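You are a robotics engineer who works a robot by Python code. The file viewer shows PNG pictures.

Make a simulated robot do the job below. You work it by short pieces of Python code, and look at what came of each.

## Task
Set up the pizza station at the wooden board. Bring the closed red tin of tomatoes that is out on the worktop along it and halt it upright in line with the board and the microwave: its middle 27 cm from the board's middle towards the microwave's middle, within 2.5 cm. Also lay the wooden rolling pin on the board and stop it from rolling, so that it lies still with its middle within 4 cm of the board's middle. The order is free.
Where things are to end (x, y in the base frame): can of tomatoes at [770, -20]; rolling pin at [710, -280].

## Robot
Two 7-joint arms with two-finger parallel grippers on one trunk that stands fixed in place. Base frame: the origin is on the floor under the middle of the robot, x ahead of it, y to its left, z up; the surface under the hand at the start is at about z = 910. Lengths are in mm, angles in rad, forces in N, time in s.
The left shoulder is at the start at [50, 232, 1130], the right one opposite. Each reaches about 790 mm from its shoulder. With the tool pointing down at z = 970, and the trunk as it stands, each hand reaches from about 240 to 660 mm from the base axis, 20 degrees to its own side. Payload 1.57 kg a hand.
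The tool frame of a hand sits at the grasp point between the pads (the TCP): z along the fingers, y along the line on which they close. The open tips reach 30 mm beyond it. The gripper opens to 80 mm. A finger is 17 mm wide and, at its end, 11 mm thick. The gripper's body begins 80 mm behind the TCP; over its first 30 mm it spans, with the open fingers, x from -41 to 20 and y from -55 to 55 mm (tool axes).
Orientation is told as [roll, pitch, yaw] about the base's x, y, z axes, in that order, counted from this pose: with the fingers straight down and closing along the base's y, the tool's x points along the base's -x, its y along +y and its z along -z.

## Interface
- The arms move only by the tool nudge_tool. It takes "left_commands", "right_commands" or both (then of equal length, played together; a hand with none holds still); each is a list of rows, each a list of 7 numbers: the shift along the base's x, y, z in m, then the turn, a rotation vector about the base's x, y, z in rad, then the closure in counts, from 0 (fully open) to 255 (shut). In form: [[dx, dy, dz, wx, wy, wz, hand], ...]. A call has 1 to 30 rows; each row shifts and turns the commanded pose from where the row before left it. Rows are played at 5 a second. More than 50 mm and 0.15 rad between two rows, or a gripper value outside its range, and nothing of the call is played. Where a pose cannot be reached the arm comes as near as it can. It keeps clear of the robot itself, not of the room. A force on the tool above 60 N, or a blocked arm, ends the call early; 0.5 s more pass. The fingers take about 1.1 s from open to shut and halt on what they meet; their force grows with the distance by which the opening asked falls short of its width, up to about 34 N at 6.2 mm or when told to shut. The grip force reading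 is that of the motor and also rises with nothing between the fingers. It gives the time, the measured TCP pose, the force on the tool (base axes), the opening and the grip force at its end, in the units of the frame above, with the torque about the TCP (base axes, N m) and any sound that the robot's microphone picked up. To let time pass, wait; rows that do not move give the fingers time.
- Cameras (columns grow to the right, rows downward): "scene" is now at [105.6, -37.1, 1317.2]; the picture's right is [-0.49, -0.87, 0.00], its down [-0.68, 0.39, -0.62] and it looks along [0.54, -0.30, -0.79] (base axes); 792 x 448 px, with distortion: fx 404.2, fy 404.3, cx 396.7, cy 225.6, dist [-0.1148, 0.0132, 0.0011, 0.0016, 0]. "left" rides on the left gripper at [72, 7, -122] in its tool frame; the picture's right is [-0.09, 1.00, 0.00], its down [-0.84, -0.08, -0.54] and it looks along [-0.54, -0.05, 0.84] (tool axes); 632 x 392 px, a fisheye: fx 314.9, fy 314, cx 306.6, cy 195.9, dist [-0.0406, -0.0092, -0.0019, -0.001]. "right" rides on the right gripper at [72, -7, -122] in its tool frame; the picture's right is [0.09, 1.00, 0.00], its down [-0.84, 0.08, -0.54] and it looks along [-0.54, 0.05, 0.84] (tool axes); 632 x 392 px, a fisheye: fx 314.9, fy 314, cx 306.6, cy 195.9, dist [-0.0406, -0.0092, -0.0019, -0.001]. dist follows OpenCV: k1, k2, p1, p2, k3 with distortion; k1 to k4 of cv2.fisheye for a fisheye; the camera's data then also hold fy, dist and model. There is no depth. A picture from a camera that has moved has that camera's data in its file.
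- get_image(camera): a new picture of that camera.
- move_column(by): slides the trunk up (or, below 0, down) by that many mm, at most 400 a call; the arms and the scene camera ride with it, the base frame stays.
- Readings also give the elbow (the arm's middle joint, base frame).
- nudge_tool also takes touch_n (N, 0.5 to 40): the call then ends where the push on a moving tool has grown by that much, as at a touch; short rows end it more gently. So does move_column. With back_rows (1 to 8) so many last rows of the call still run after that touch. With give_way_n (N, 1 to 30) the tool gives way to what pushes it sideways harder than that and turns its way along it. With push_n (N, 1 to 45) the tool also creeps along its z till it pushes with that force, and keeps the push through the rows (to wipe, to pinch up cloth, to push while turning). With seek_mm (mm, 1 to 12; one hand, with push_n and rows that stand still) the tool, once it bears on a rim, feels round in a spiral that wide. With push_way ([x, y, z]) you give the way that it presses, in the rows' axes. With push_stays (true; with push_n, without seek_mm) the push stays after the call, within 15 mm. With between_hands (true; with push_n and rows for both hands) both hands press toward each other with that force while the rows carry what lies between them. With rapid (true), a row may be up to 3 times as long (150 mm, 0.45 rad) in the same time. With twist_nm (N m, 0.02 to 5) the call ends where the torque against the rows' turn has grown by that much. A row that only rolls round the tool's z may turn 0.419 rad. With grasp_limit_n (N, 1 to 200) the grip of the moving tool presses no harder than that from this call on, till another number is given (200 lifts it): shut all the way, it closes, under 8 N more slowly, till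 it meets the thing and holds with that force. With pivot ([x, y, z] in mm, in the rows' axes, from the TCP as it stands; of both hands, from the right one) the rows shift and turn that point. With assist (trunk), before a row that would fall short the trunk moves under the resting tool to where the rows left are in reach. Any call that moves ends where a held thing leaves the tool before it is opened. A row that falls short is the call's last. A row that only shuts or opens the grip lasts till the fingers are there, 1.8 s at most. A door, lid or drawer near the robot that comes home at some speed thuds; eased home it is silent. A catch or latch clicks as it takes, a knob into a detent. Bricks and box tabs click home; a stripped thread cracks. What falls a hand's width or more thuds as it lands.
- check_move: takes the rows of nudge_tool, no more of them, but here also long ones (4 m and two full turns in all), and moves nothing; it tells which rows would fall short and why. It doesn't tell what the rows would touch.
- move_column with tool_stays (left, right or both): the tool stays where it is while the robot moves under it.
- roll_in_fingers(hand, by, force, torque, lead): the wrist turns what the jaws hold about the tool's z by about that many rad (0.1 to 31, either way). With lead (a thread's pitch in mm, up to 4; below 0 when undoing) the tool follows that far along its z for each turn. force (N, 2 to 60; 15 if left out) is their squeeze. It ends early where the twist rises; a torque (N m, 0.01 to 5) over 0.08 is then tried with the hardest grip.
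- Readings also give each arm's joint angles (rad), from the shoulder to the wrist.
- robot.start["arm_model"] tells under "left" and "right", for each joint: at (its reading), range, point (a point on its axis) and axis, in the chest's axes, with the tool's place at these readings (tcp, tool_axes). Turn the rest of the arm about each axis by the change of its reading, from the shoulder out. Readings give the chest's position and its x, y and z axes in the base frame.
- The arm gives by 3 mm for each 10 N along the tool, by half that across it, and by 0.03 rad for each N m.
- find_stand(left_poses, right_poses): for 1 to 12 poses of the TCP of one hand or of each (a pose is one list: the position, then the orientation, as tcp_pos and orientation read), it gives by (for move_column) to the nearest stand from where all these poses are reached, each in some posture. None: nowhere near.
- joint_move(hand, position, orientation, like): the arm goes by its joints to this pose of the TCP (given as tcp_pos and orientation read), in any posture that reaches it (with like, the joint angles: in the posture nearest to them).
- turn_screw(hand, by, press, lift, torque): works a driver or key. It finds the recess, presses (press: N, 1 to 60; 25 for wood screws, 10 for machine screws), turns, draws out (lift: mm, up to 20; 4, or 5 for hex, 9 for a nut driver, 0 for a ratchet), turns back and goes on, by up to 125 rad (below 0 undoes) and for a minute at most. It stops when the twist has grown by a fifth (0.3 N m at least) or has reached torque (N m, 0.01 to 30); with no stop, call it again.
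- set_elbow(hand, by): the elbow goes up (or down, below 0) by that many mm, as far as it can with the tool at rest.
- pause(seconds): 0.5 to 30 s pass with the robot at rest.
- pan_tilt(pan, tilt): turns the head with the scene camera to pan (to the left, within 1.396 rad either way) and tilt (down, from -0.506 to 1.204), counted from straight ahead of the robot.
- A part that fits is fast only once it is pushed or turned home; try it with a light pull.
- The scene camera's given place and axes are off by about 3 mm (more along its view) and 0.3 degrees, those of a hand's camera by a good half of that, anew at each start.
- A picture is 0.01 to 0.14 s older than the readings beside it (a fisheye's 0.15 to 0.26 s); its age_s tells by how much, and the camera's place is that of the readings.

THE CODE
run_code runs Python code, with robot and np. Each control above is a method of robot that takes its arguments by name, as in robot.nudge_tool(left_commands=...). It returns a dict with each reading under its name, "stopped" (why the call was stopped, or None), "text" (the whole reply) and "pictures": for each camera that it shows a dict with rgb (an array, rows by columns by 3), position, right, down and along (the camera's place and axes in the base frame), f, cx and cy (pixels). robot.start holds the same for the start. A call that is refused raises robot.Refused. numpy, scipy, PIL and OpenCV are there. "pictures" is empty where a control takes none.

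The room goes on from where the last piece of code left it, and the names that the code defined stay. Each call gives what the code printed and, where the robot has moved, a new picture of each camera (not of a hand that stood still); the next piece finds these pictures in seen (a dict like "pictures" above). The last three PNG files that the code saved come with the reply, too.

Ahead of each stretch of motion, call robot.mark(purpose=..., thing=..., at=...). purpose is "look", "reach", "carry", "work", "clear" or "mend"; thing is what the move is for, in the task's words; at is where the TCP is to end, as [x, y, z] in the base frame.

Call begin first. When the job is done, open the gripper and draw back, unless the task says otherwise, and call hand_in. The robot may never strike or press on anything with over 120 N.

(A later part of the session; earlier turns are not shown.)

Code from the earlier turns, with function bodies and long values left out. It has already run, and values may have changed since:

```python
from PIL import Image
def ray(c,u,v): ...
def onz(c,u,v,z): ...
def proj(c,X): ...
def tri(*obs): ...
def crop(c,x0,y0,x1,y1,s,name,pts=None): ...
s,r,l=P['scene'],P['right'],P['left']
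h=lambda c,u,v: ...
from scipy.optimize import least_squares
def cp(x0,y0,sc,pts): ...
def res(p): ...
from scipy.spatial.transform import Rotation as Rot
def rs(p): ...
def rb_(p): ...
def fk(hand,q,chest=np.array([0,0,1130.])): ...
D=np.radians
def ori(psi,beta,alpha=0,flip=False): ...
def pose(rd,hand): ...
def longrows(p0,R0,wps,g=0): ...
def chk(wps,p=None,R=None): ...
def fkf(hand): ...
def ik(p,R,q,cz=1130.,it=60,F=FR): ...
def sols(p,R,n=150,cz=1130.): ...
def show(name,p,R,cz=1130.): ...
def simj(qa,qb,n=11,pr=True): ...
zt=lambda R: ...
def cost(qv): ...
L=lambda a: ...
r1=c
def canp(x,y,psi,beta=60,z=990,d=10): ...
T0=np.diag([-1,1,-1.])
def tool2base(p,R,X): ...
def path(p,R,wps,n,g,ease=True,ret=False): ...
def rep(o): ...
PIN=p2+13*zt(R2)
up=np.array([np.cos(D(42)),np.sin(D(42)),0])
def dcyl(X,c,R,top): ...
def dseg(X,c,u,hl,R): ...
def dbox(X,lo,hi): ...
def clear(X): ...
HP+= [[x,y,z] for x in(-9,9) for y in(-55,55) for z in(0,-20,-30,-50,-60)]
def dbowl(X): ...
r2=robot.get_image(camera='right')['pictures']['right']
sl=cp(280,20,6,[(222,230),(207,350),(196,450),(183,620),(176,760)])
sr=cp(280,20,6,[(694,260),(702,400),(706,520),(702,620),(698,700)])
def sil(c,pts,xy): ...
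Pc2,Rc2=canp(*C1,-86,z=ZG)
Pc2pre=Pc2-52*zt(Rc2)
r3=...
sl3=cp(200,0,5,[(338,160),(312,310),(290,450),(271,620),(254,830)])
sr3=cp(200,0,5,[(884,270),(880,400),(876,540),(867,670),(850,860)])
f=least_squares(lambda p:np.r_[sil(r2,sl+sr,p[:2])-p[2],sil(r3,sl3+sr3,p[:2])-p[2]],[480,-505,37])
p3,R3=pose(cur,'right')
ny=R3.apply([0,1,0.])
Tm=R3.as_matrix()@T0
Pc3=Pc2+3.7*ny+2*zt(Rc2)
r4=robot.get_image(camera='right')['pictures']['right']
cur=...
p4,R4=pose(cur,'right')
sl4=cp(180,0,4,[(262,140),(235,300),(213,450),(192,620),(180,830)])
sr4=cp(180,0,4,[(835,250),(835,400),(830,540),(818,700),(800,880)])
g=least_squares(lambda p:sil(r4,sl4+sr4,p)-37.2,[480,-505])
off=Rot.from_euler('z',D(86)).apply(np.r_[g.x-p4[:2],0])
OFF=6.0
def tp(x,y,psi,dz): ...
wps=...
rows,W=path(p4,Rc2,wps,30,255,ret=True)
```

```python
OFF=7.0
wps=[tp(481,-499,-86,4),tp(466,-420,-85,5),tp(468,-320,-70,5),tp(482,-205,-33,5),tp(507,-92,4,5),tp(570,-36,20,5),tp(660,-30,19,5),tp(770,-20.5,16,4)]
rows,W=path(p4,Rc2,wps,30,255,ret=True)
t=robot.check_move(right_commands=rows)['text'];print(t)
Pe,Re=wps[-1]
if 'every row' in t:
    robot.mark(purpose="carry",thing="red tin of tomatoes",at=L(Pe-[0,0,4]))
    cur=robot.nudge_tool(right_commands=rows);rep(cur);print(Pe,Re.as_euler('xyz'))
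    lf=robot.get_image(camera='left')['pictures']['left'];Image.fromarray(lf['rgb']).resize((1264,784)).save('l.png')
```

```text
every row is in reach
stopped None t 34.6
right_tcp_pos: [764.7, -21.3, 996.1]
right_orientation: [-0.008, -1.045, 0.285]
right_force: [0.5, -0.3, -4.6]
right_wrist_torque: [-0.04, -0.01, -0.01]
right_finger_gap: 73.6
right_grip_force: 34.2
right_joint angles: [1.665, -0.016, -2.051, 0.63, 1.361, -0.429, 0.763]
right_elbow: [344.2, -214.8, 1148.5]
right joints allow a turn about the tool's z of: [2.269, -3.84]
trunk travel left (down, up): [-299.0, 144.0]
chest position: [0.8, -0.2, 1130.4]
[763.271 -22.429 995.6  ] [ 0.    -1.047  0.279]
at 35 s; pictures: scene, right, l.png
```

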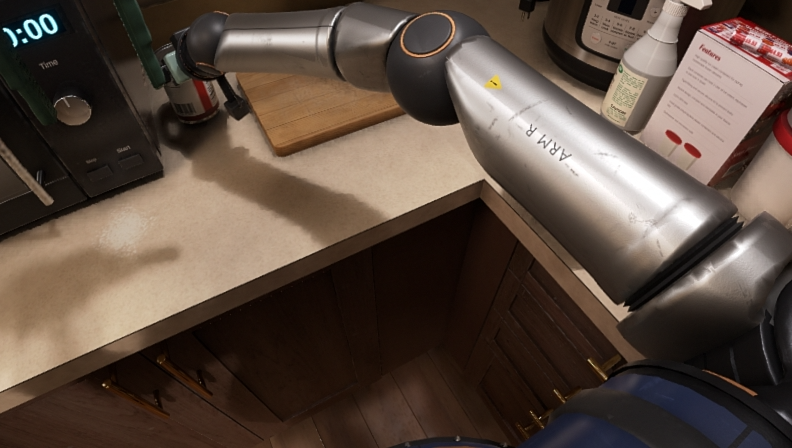

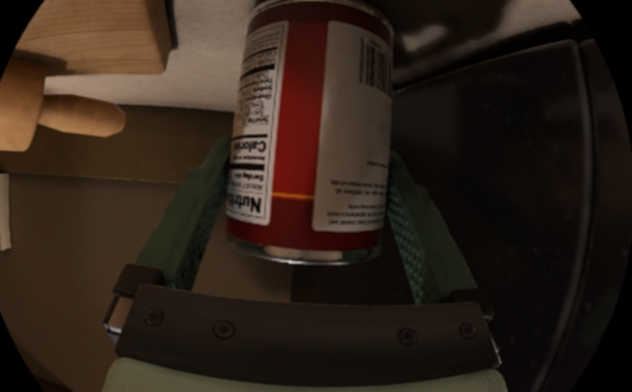

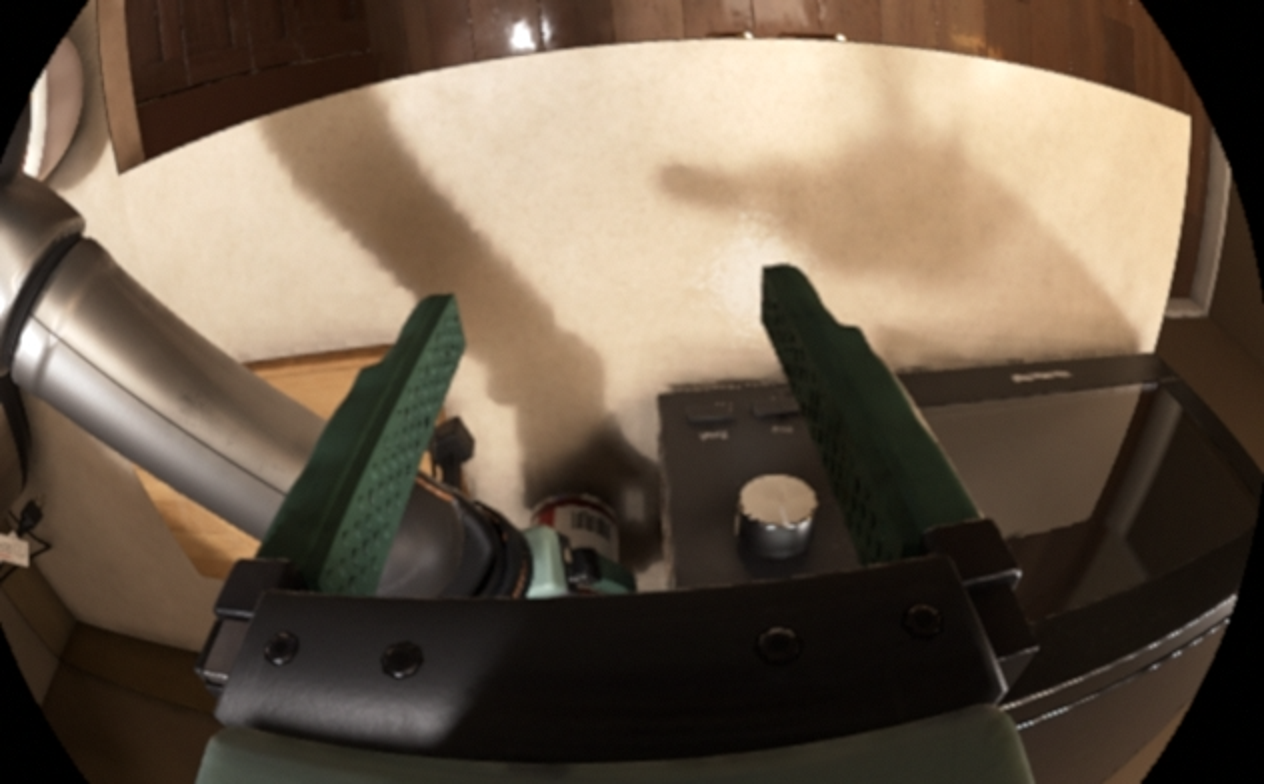

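```python
cur=robot.nudge_tool(right_commands=[[0,0,-d/1000,0,0,0,255] for d in(2,1.5,1.5,1,1,1)],touch_n=3.5);rep(cur)
if cur['right_force'][2]>-2.2:
    robot.mark(purpose="clear",thing="red tin of tomatoes",at=L(cur['right_tcp_pos']))
    cur=robot.nudge_tool(right_commands=[[0,0,0,0,0,0,0]]);rep(cur)
    r5=robot.get_image(camera='right')['pictures']['right'];r5b=dict(r5,rgb=(255*(r5['rgb']/255.)**.6).astype(np.uint8));crop(r5b,180,0,440,260,4,'b.png')
```

```text
stopped stopped in row 6 (right hand): the force on the tool changed by as much as was asked; the commanded pose now lies on the row's line, as far along as the tool got t 36.3
right_tcp_pos: [763.1, -22.3, 991.0]
right_orientation: [-0.002, -1.051, 0.283]
right_force: [-0.7, -0.5, -3.0]
right_wrist_torque: [0.01, 0.01, 0.02]
right_finger_gap: 73.6
right_grip_force: 33.6
right_joint angles: [1.658, -0.012, -2.056, 0.639, 1.339, -0.419, 0.792]
right_elbow: [344.0, -210.4, 1149.0]
right joints allow a turn about the tool's z of: [2.269, -3.84]
trunk travel left (down, up): [-299.0, 143.0]
chest position: [0.5, -0.2, 1130.4]
stopped in row 6 (right hand): the force on the tool changed by as much as was asked; the commanded pose now lies on the row's line, as far along as the tool got
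at 36 s; pictures: scene, right
```

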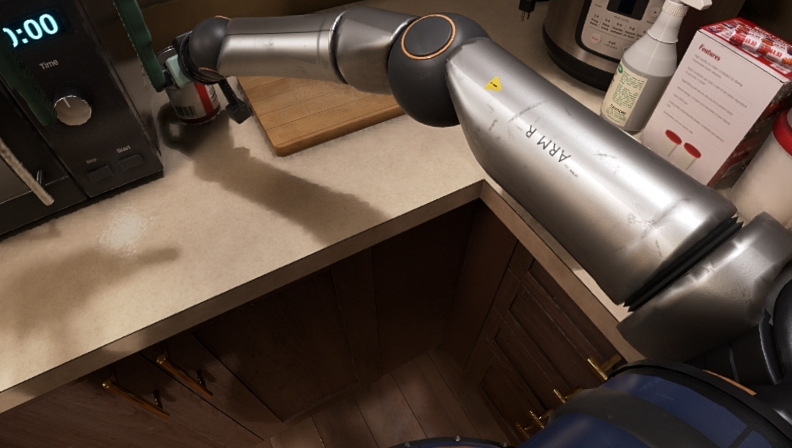

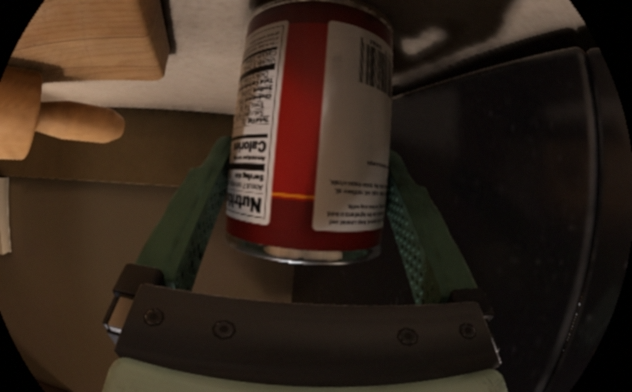

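```python
p5,R5=pose(cur,'right');Pend=np.array([600,-95,1070.])
rows,W=path(p5,Re,[(p5-40*zt(Re),Re),(p5-80*zt(Re),Re),(Pend,Re)],9,0,ret=True)
for p,R in W:
    X=tool2base(p,R,HP);c_=clear(X);c_.pop('can');print(p.round(),c_,round(dcyl(X,p5[:2]+7.5*np.array([.961,.276]),37.2,1020),1))
rows=[[0,0,0,0,0,0,0],[0,0,0,0,0,0,0]]+rows
t=robot.check_move(right_commands=rows)['text'];print(t)
if 'every row' in t:
    robot.mark(purpose="clear",thing="red tin of tomatoes",at=L(Pend))
    cur=robot.nudge_tool(right_commands=rows);rep(cur)
    lf=robot.get_image(camera='left')['pictures']['left'];sf=robot.get_image(camera='scene')['pictures']['scene'];rf=robot.get_image(camera='right')['pictures']['right']
    ring=[[770+37.5*np.cos(a),-20+37.5*np.sin(a),z] for a in np.arange(0,6.28,.08) for z in(911,1020)]
    npn=np.array([up[1],-up[0],0])
    ring+=[PIN+up*t+27.5*(np.cos(a)*npn+np.sin(a)*np.array([0,0,1])) for t in(-130,130) for a in np.arange(0,6.28,.1)]+[PIN+up*t for t in range(-210,211,5)]
    crop(sf,100,0,500,180,4,'a.png',np.array(ring));crop(dict(rf,rgb=(255*(rf['rgb']/255.)**.7).astype(np.uint8)),0,0,480,260,3,'b.png',np.array(ring));crop(lf,0,130,400,330,4,'c.png',np.array(ring))
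```

```text
[754. -25. 997.] {'pin': 88, 'bowl': 305, 'board': 42, 'mw': 12, 'lh': 74} 3.0
[ 735.  -30. 1008.] {'pin': 98, 'bowl': 294, 'board': 56, 'mw': 17, 'lh': 59} 3.3
[ 711.  -37. 1023.] {'pin': 104, 'bowl': 281, 'board': 70, 'mw': 24, 'lh': 48} 13.3
[ 687.  -45. 1036.] {'pin': 114, 'bowl': 261, 'board': 82, 'mw': 32, 'lh': 50} 32.4
[ 664.  -55. 1047.] {'pin': 125, 'bowl': 239, 'board': 92, 'mw': 42, 'lh': 53} 55.5
[ 640.  -68. 1057.] {'pin': 135, 'bowl': 217, 'board': 102, 'mw': 55, 'lh': 59} 80.3
[ 620.  -81. 1064.] {'pin': 142, 'bowl': 197, 'board': 109, 'mw': 67, 'lh': 64} 102.4
[ 607.  -90. 1068.] {'pin': 146, 'bowl': 184, 'board': 113, 'mw': 77, 'lh': 63} 117.4
[ 600.  -95. 1070.] {'pin': 147, 'bowl': 177, 'board': 115, 'mw': 82, 'lh': 62} 124.9
every row is in reach
stopped None t 38.9
right_tcp_pos: [599.4, -93.5, 1071.9]
right_orientation: [-0.002, -1.051, 0.283]
right_force: [0.7, 0.3, 0.6]
right_wrist_torque: [-0.02, -0.02, -0.03]
right_finger_gap: 80.2
right_grip_force: 0.0
right_joint angles: [2.114, 0.569, -2.108, 1.819, 0.843, -0.745, 1.459]
right_elbow: [275.5, -374.5, 1256.8]
right joints allow a turn about the tool's z of: [2.967, -4.887]
trunk travel left (down, up): [-299.0, 143.0]
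chest position: [0.3, -0.2, 1130.6]
at 39 s; pictures: scene, right, a.png, b.png, c.png
```

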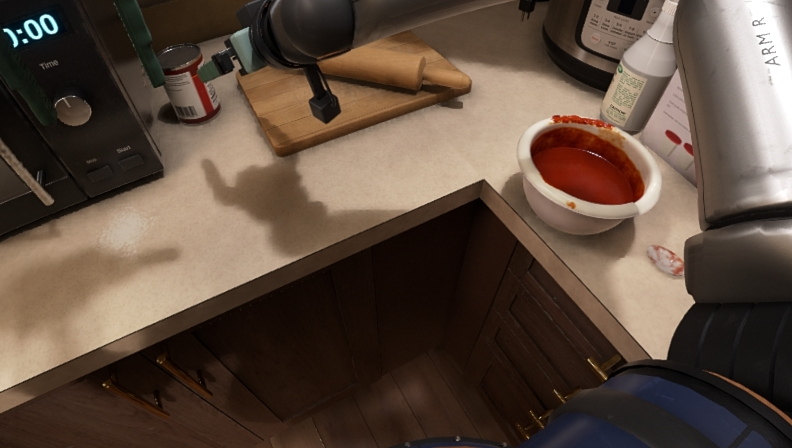

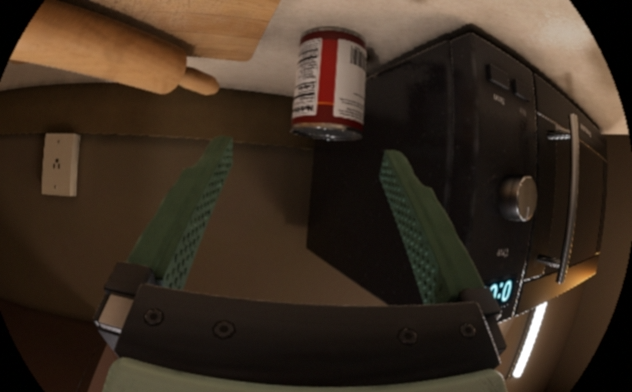

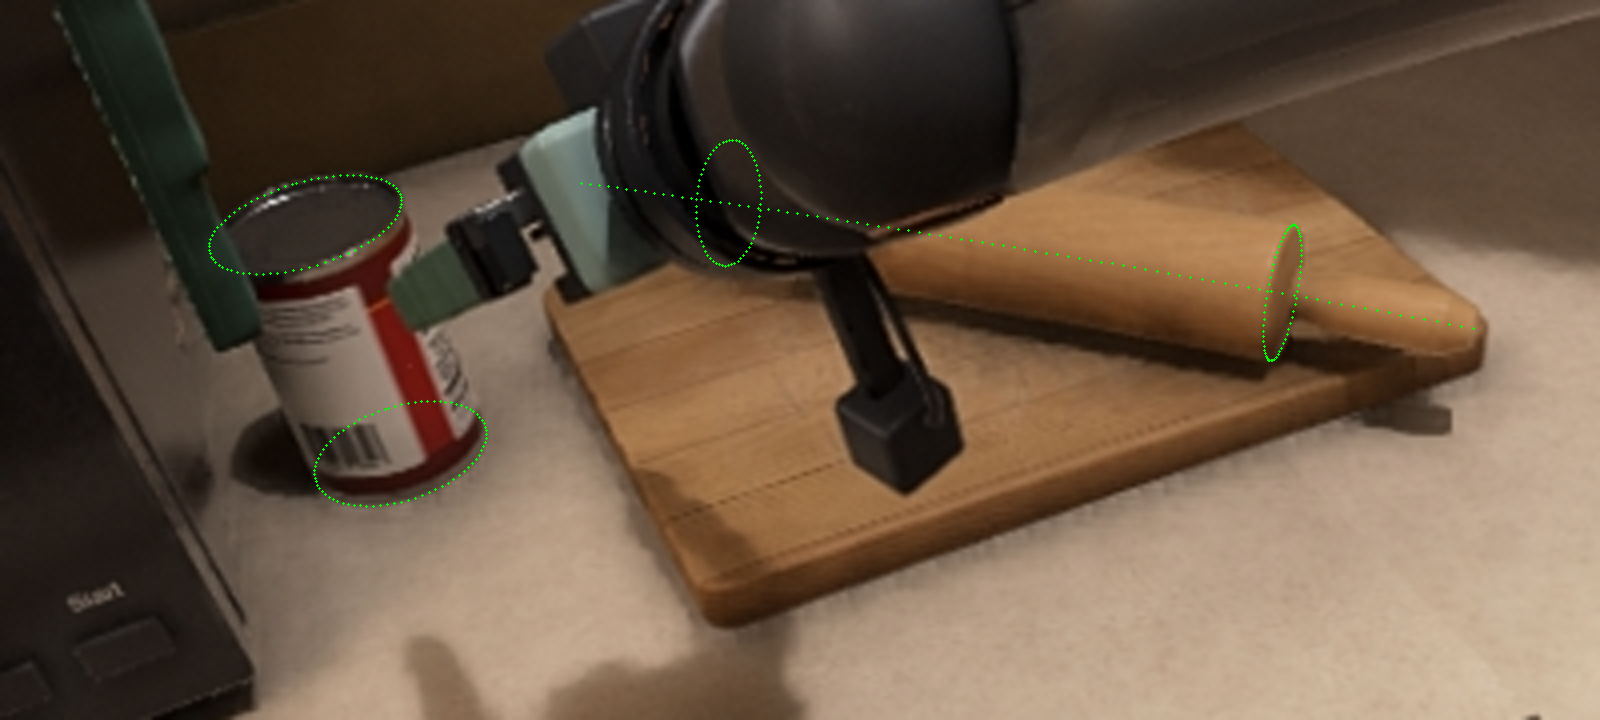

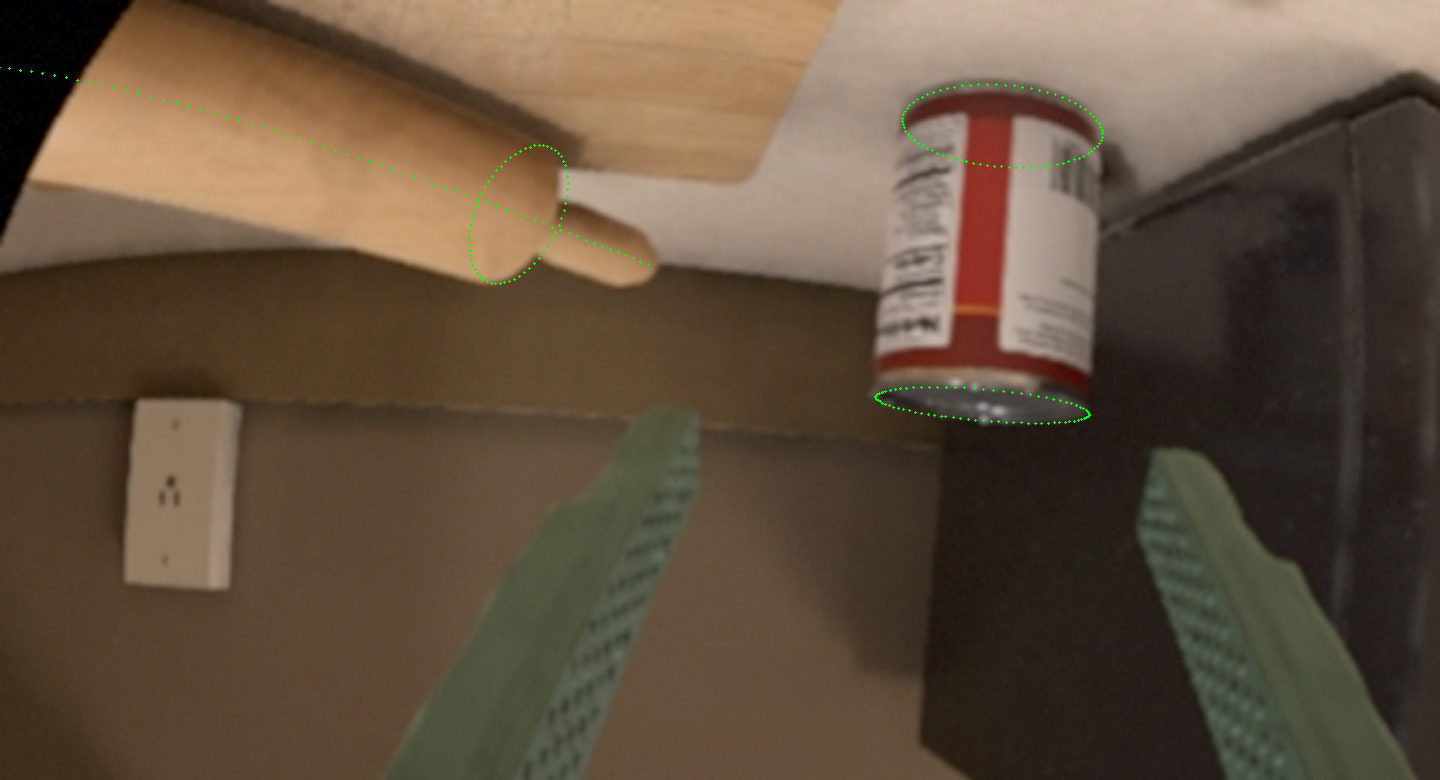

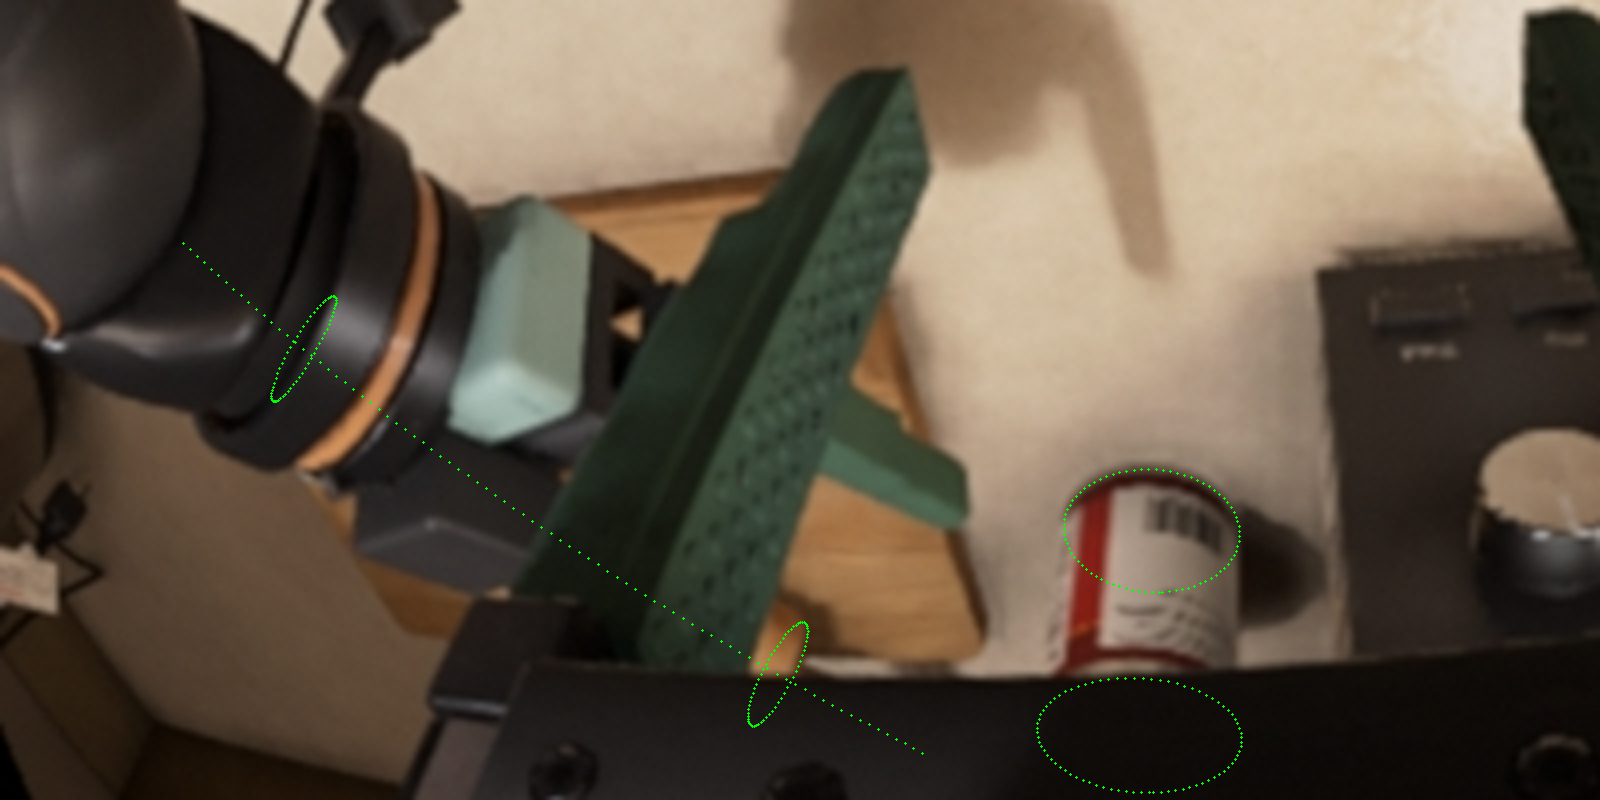

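Request:
hand_in()

```text
Handed in.
```

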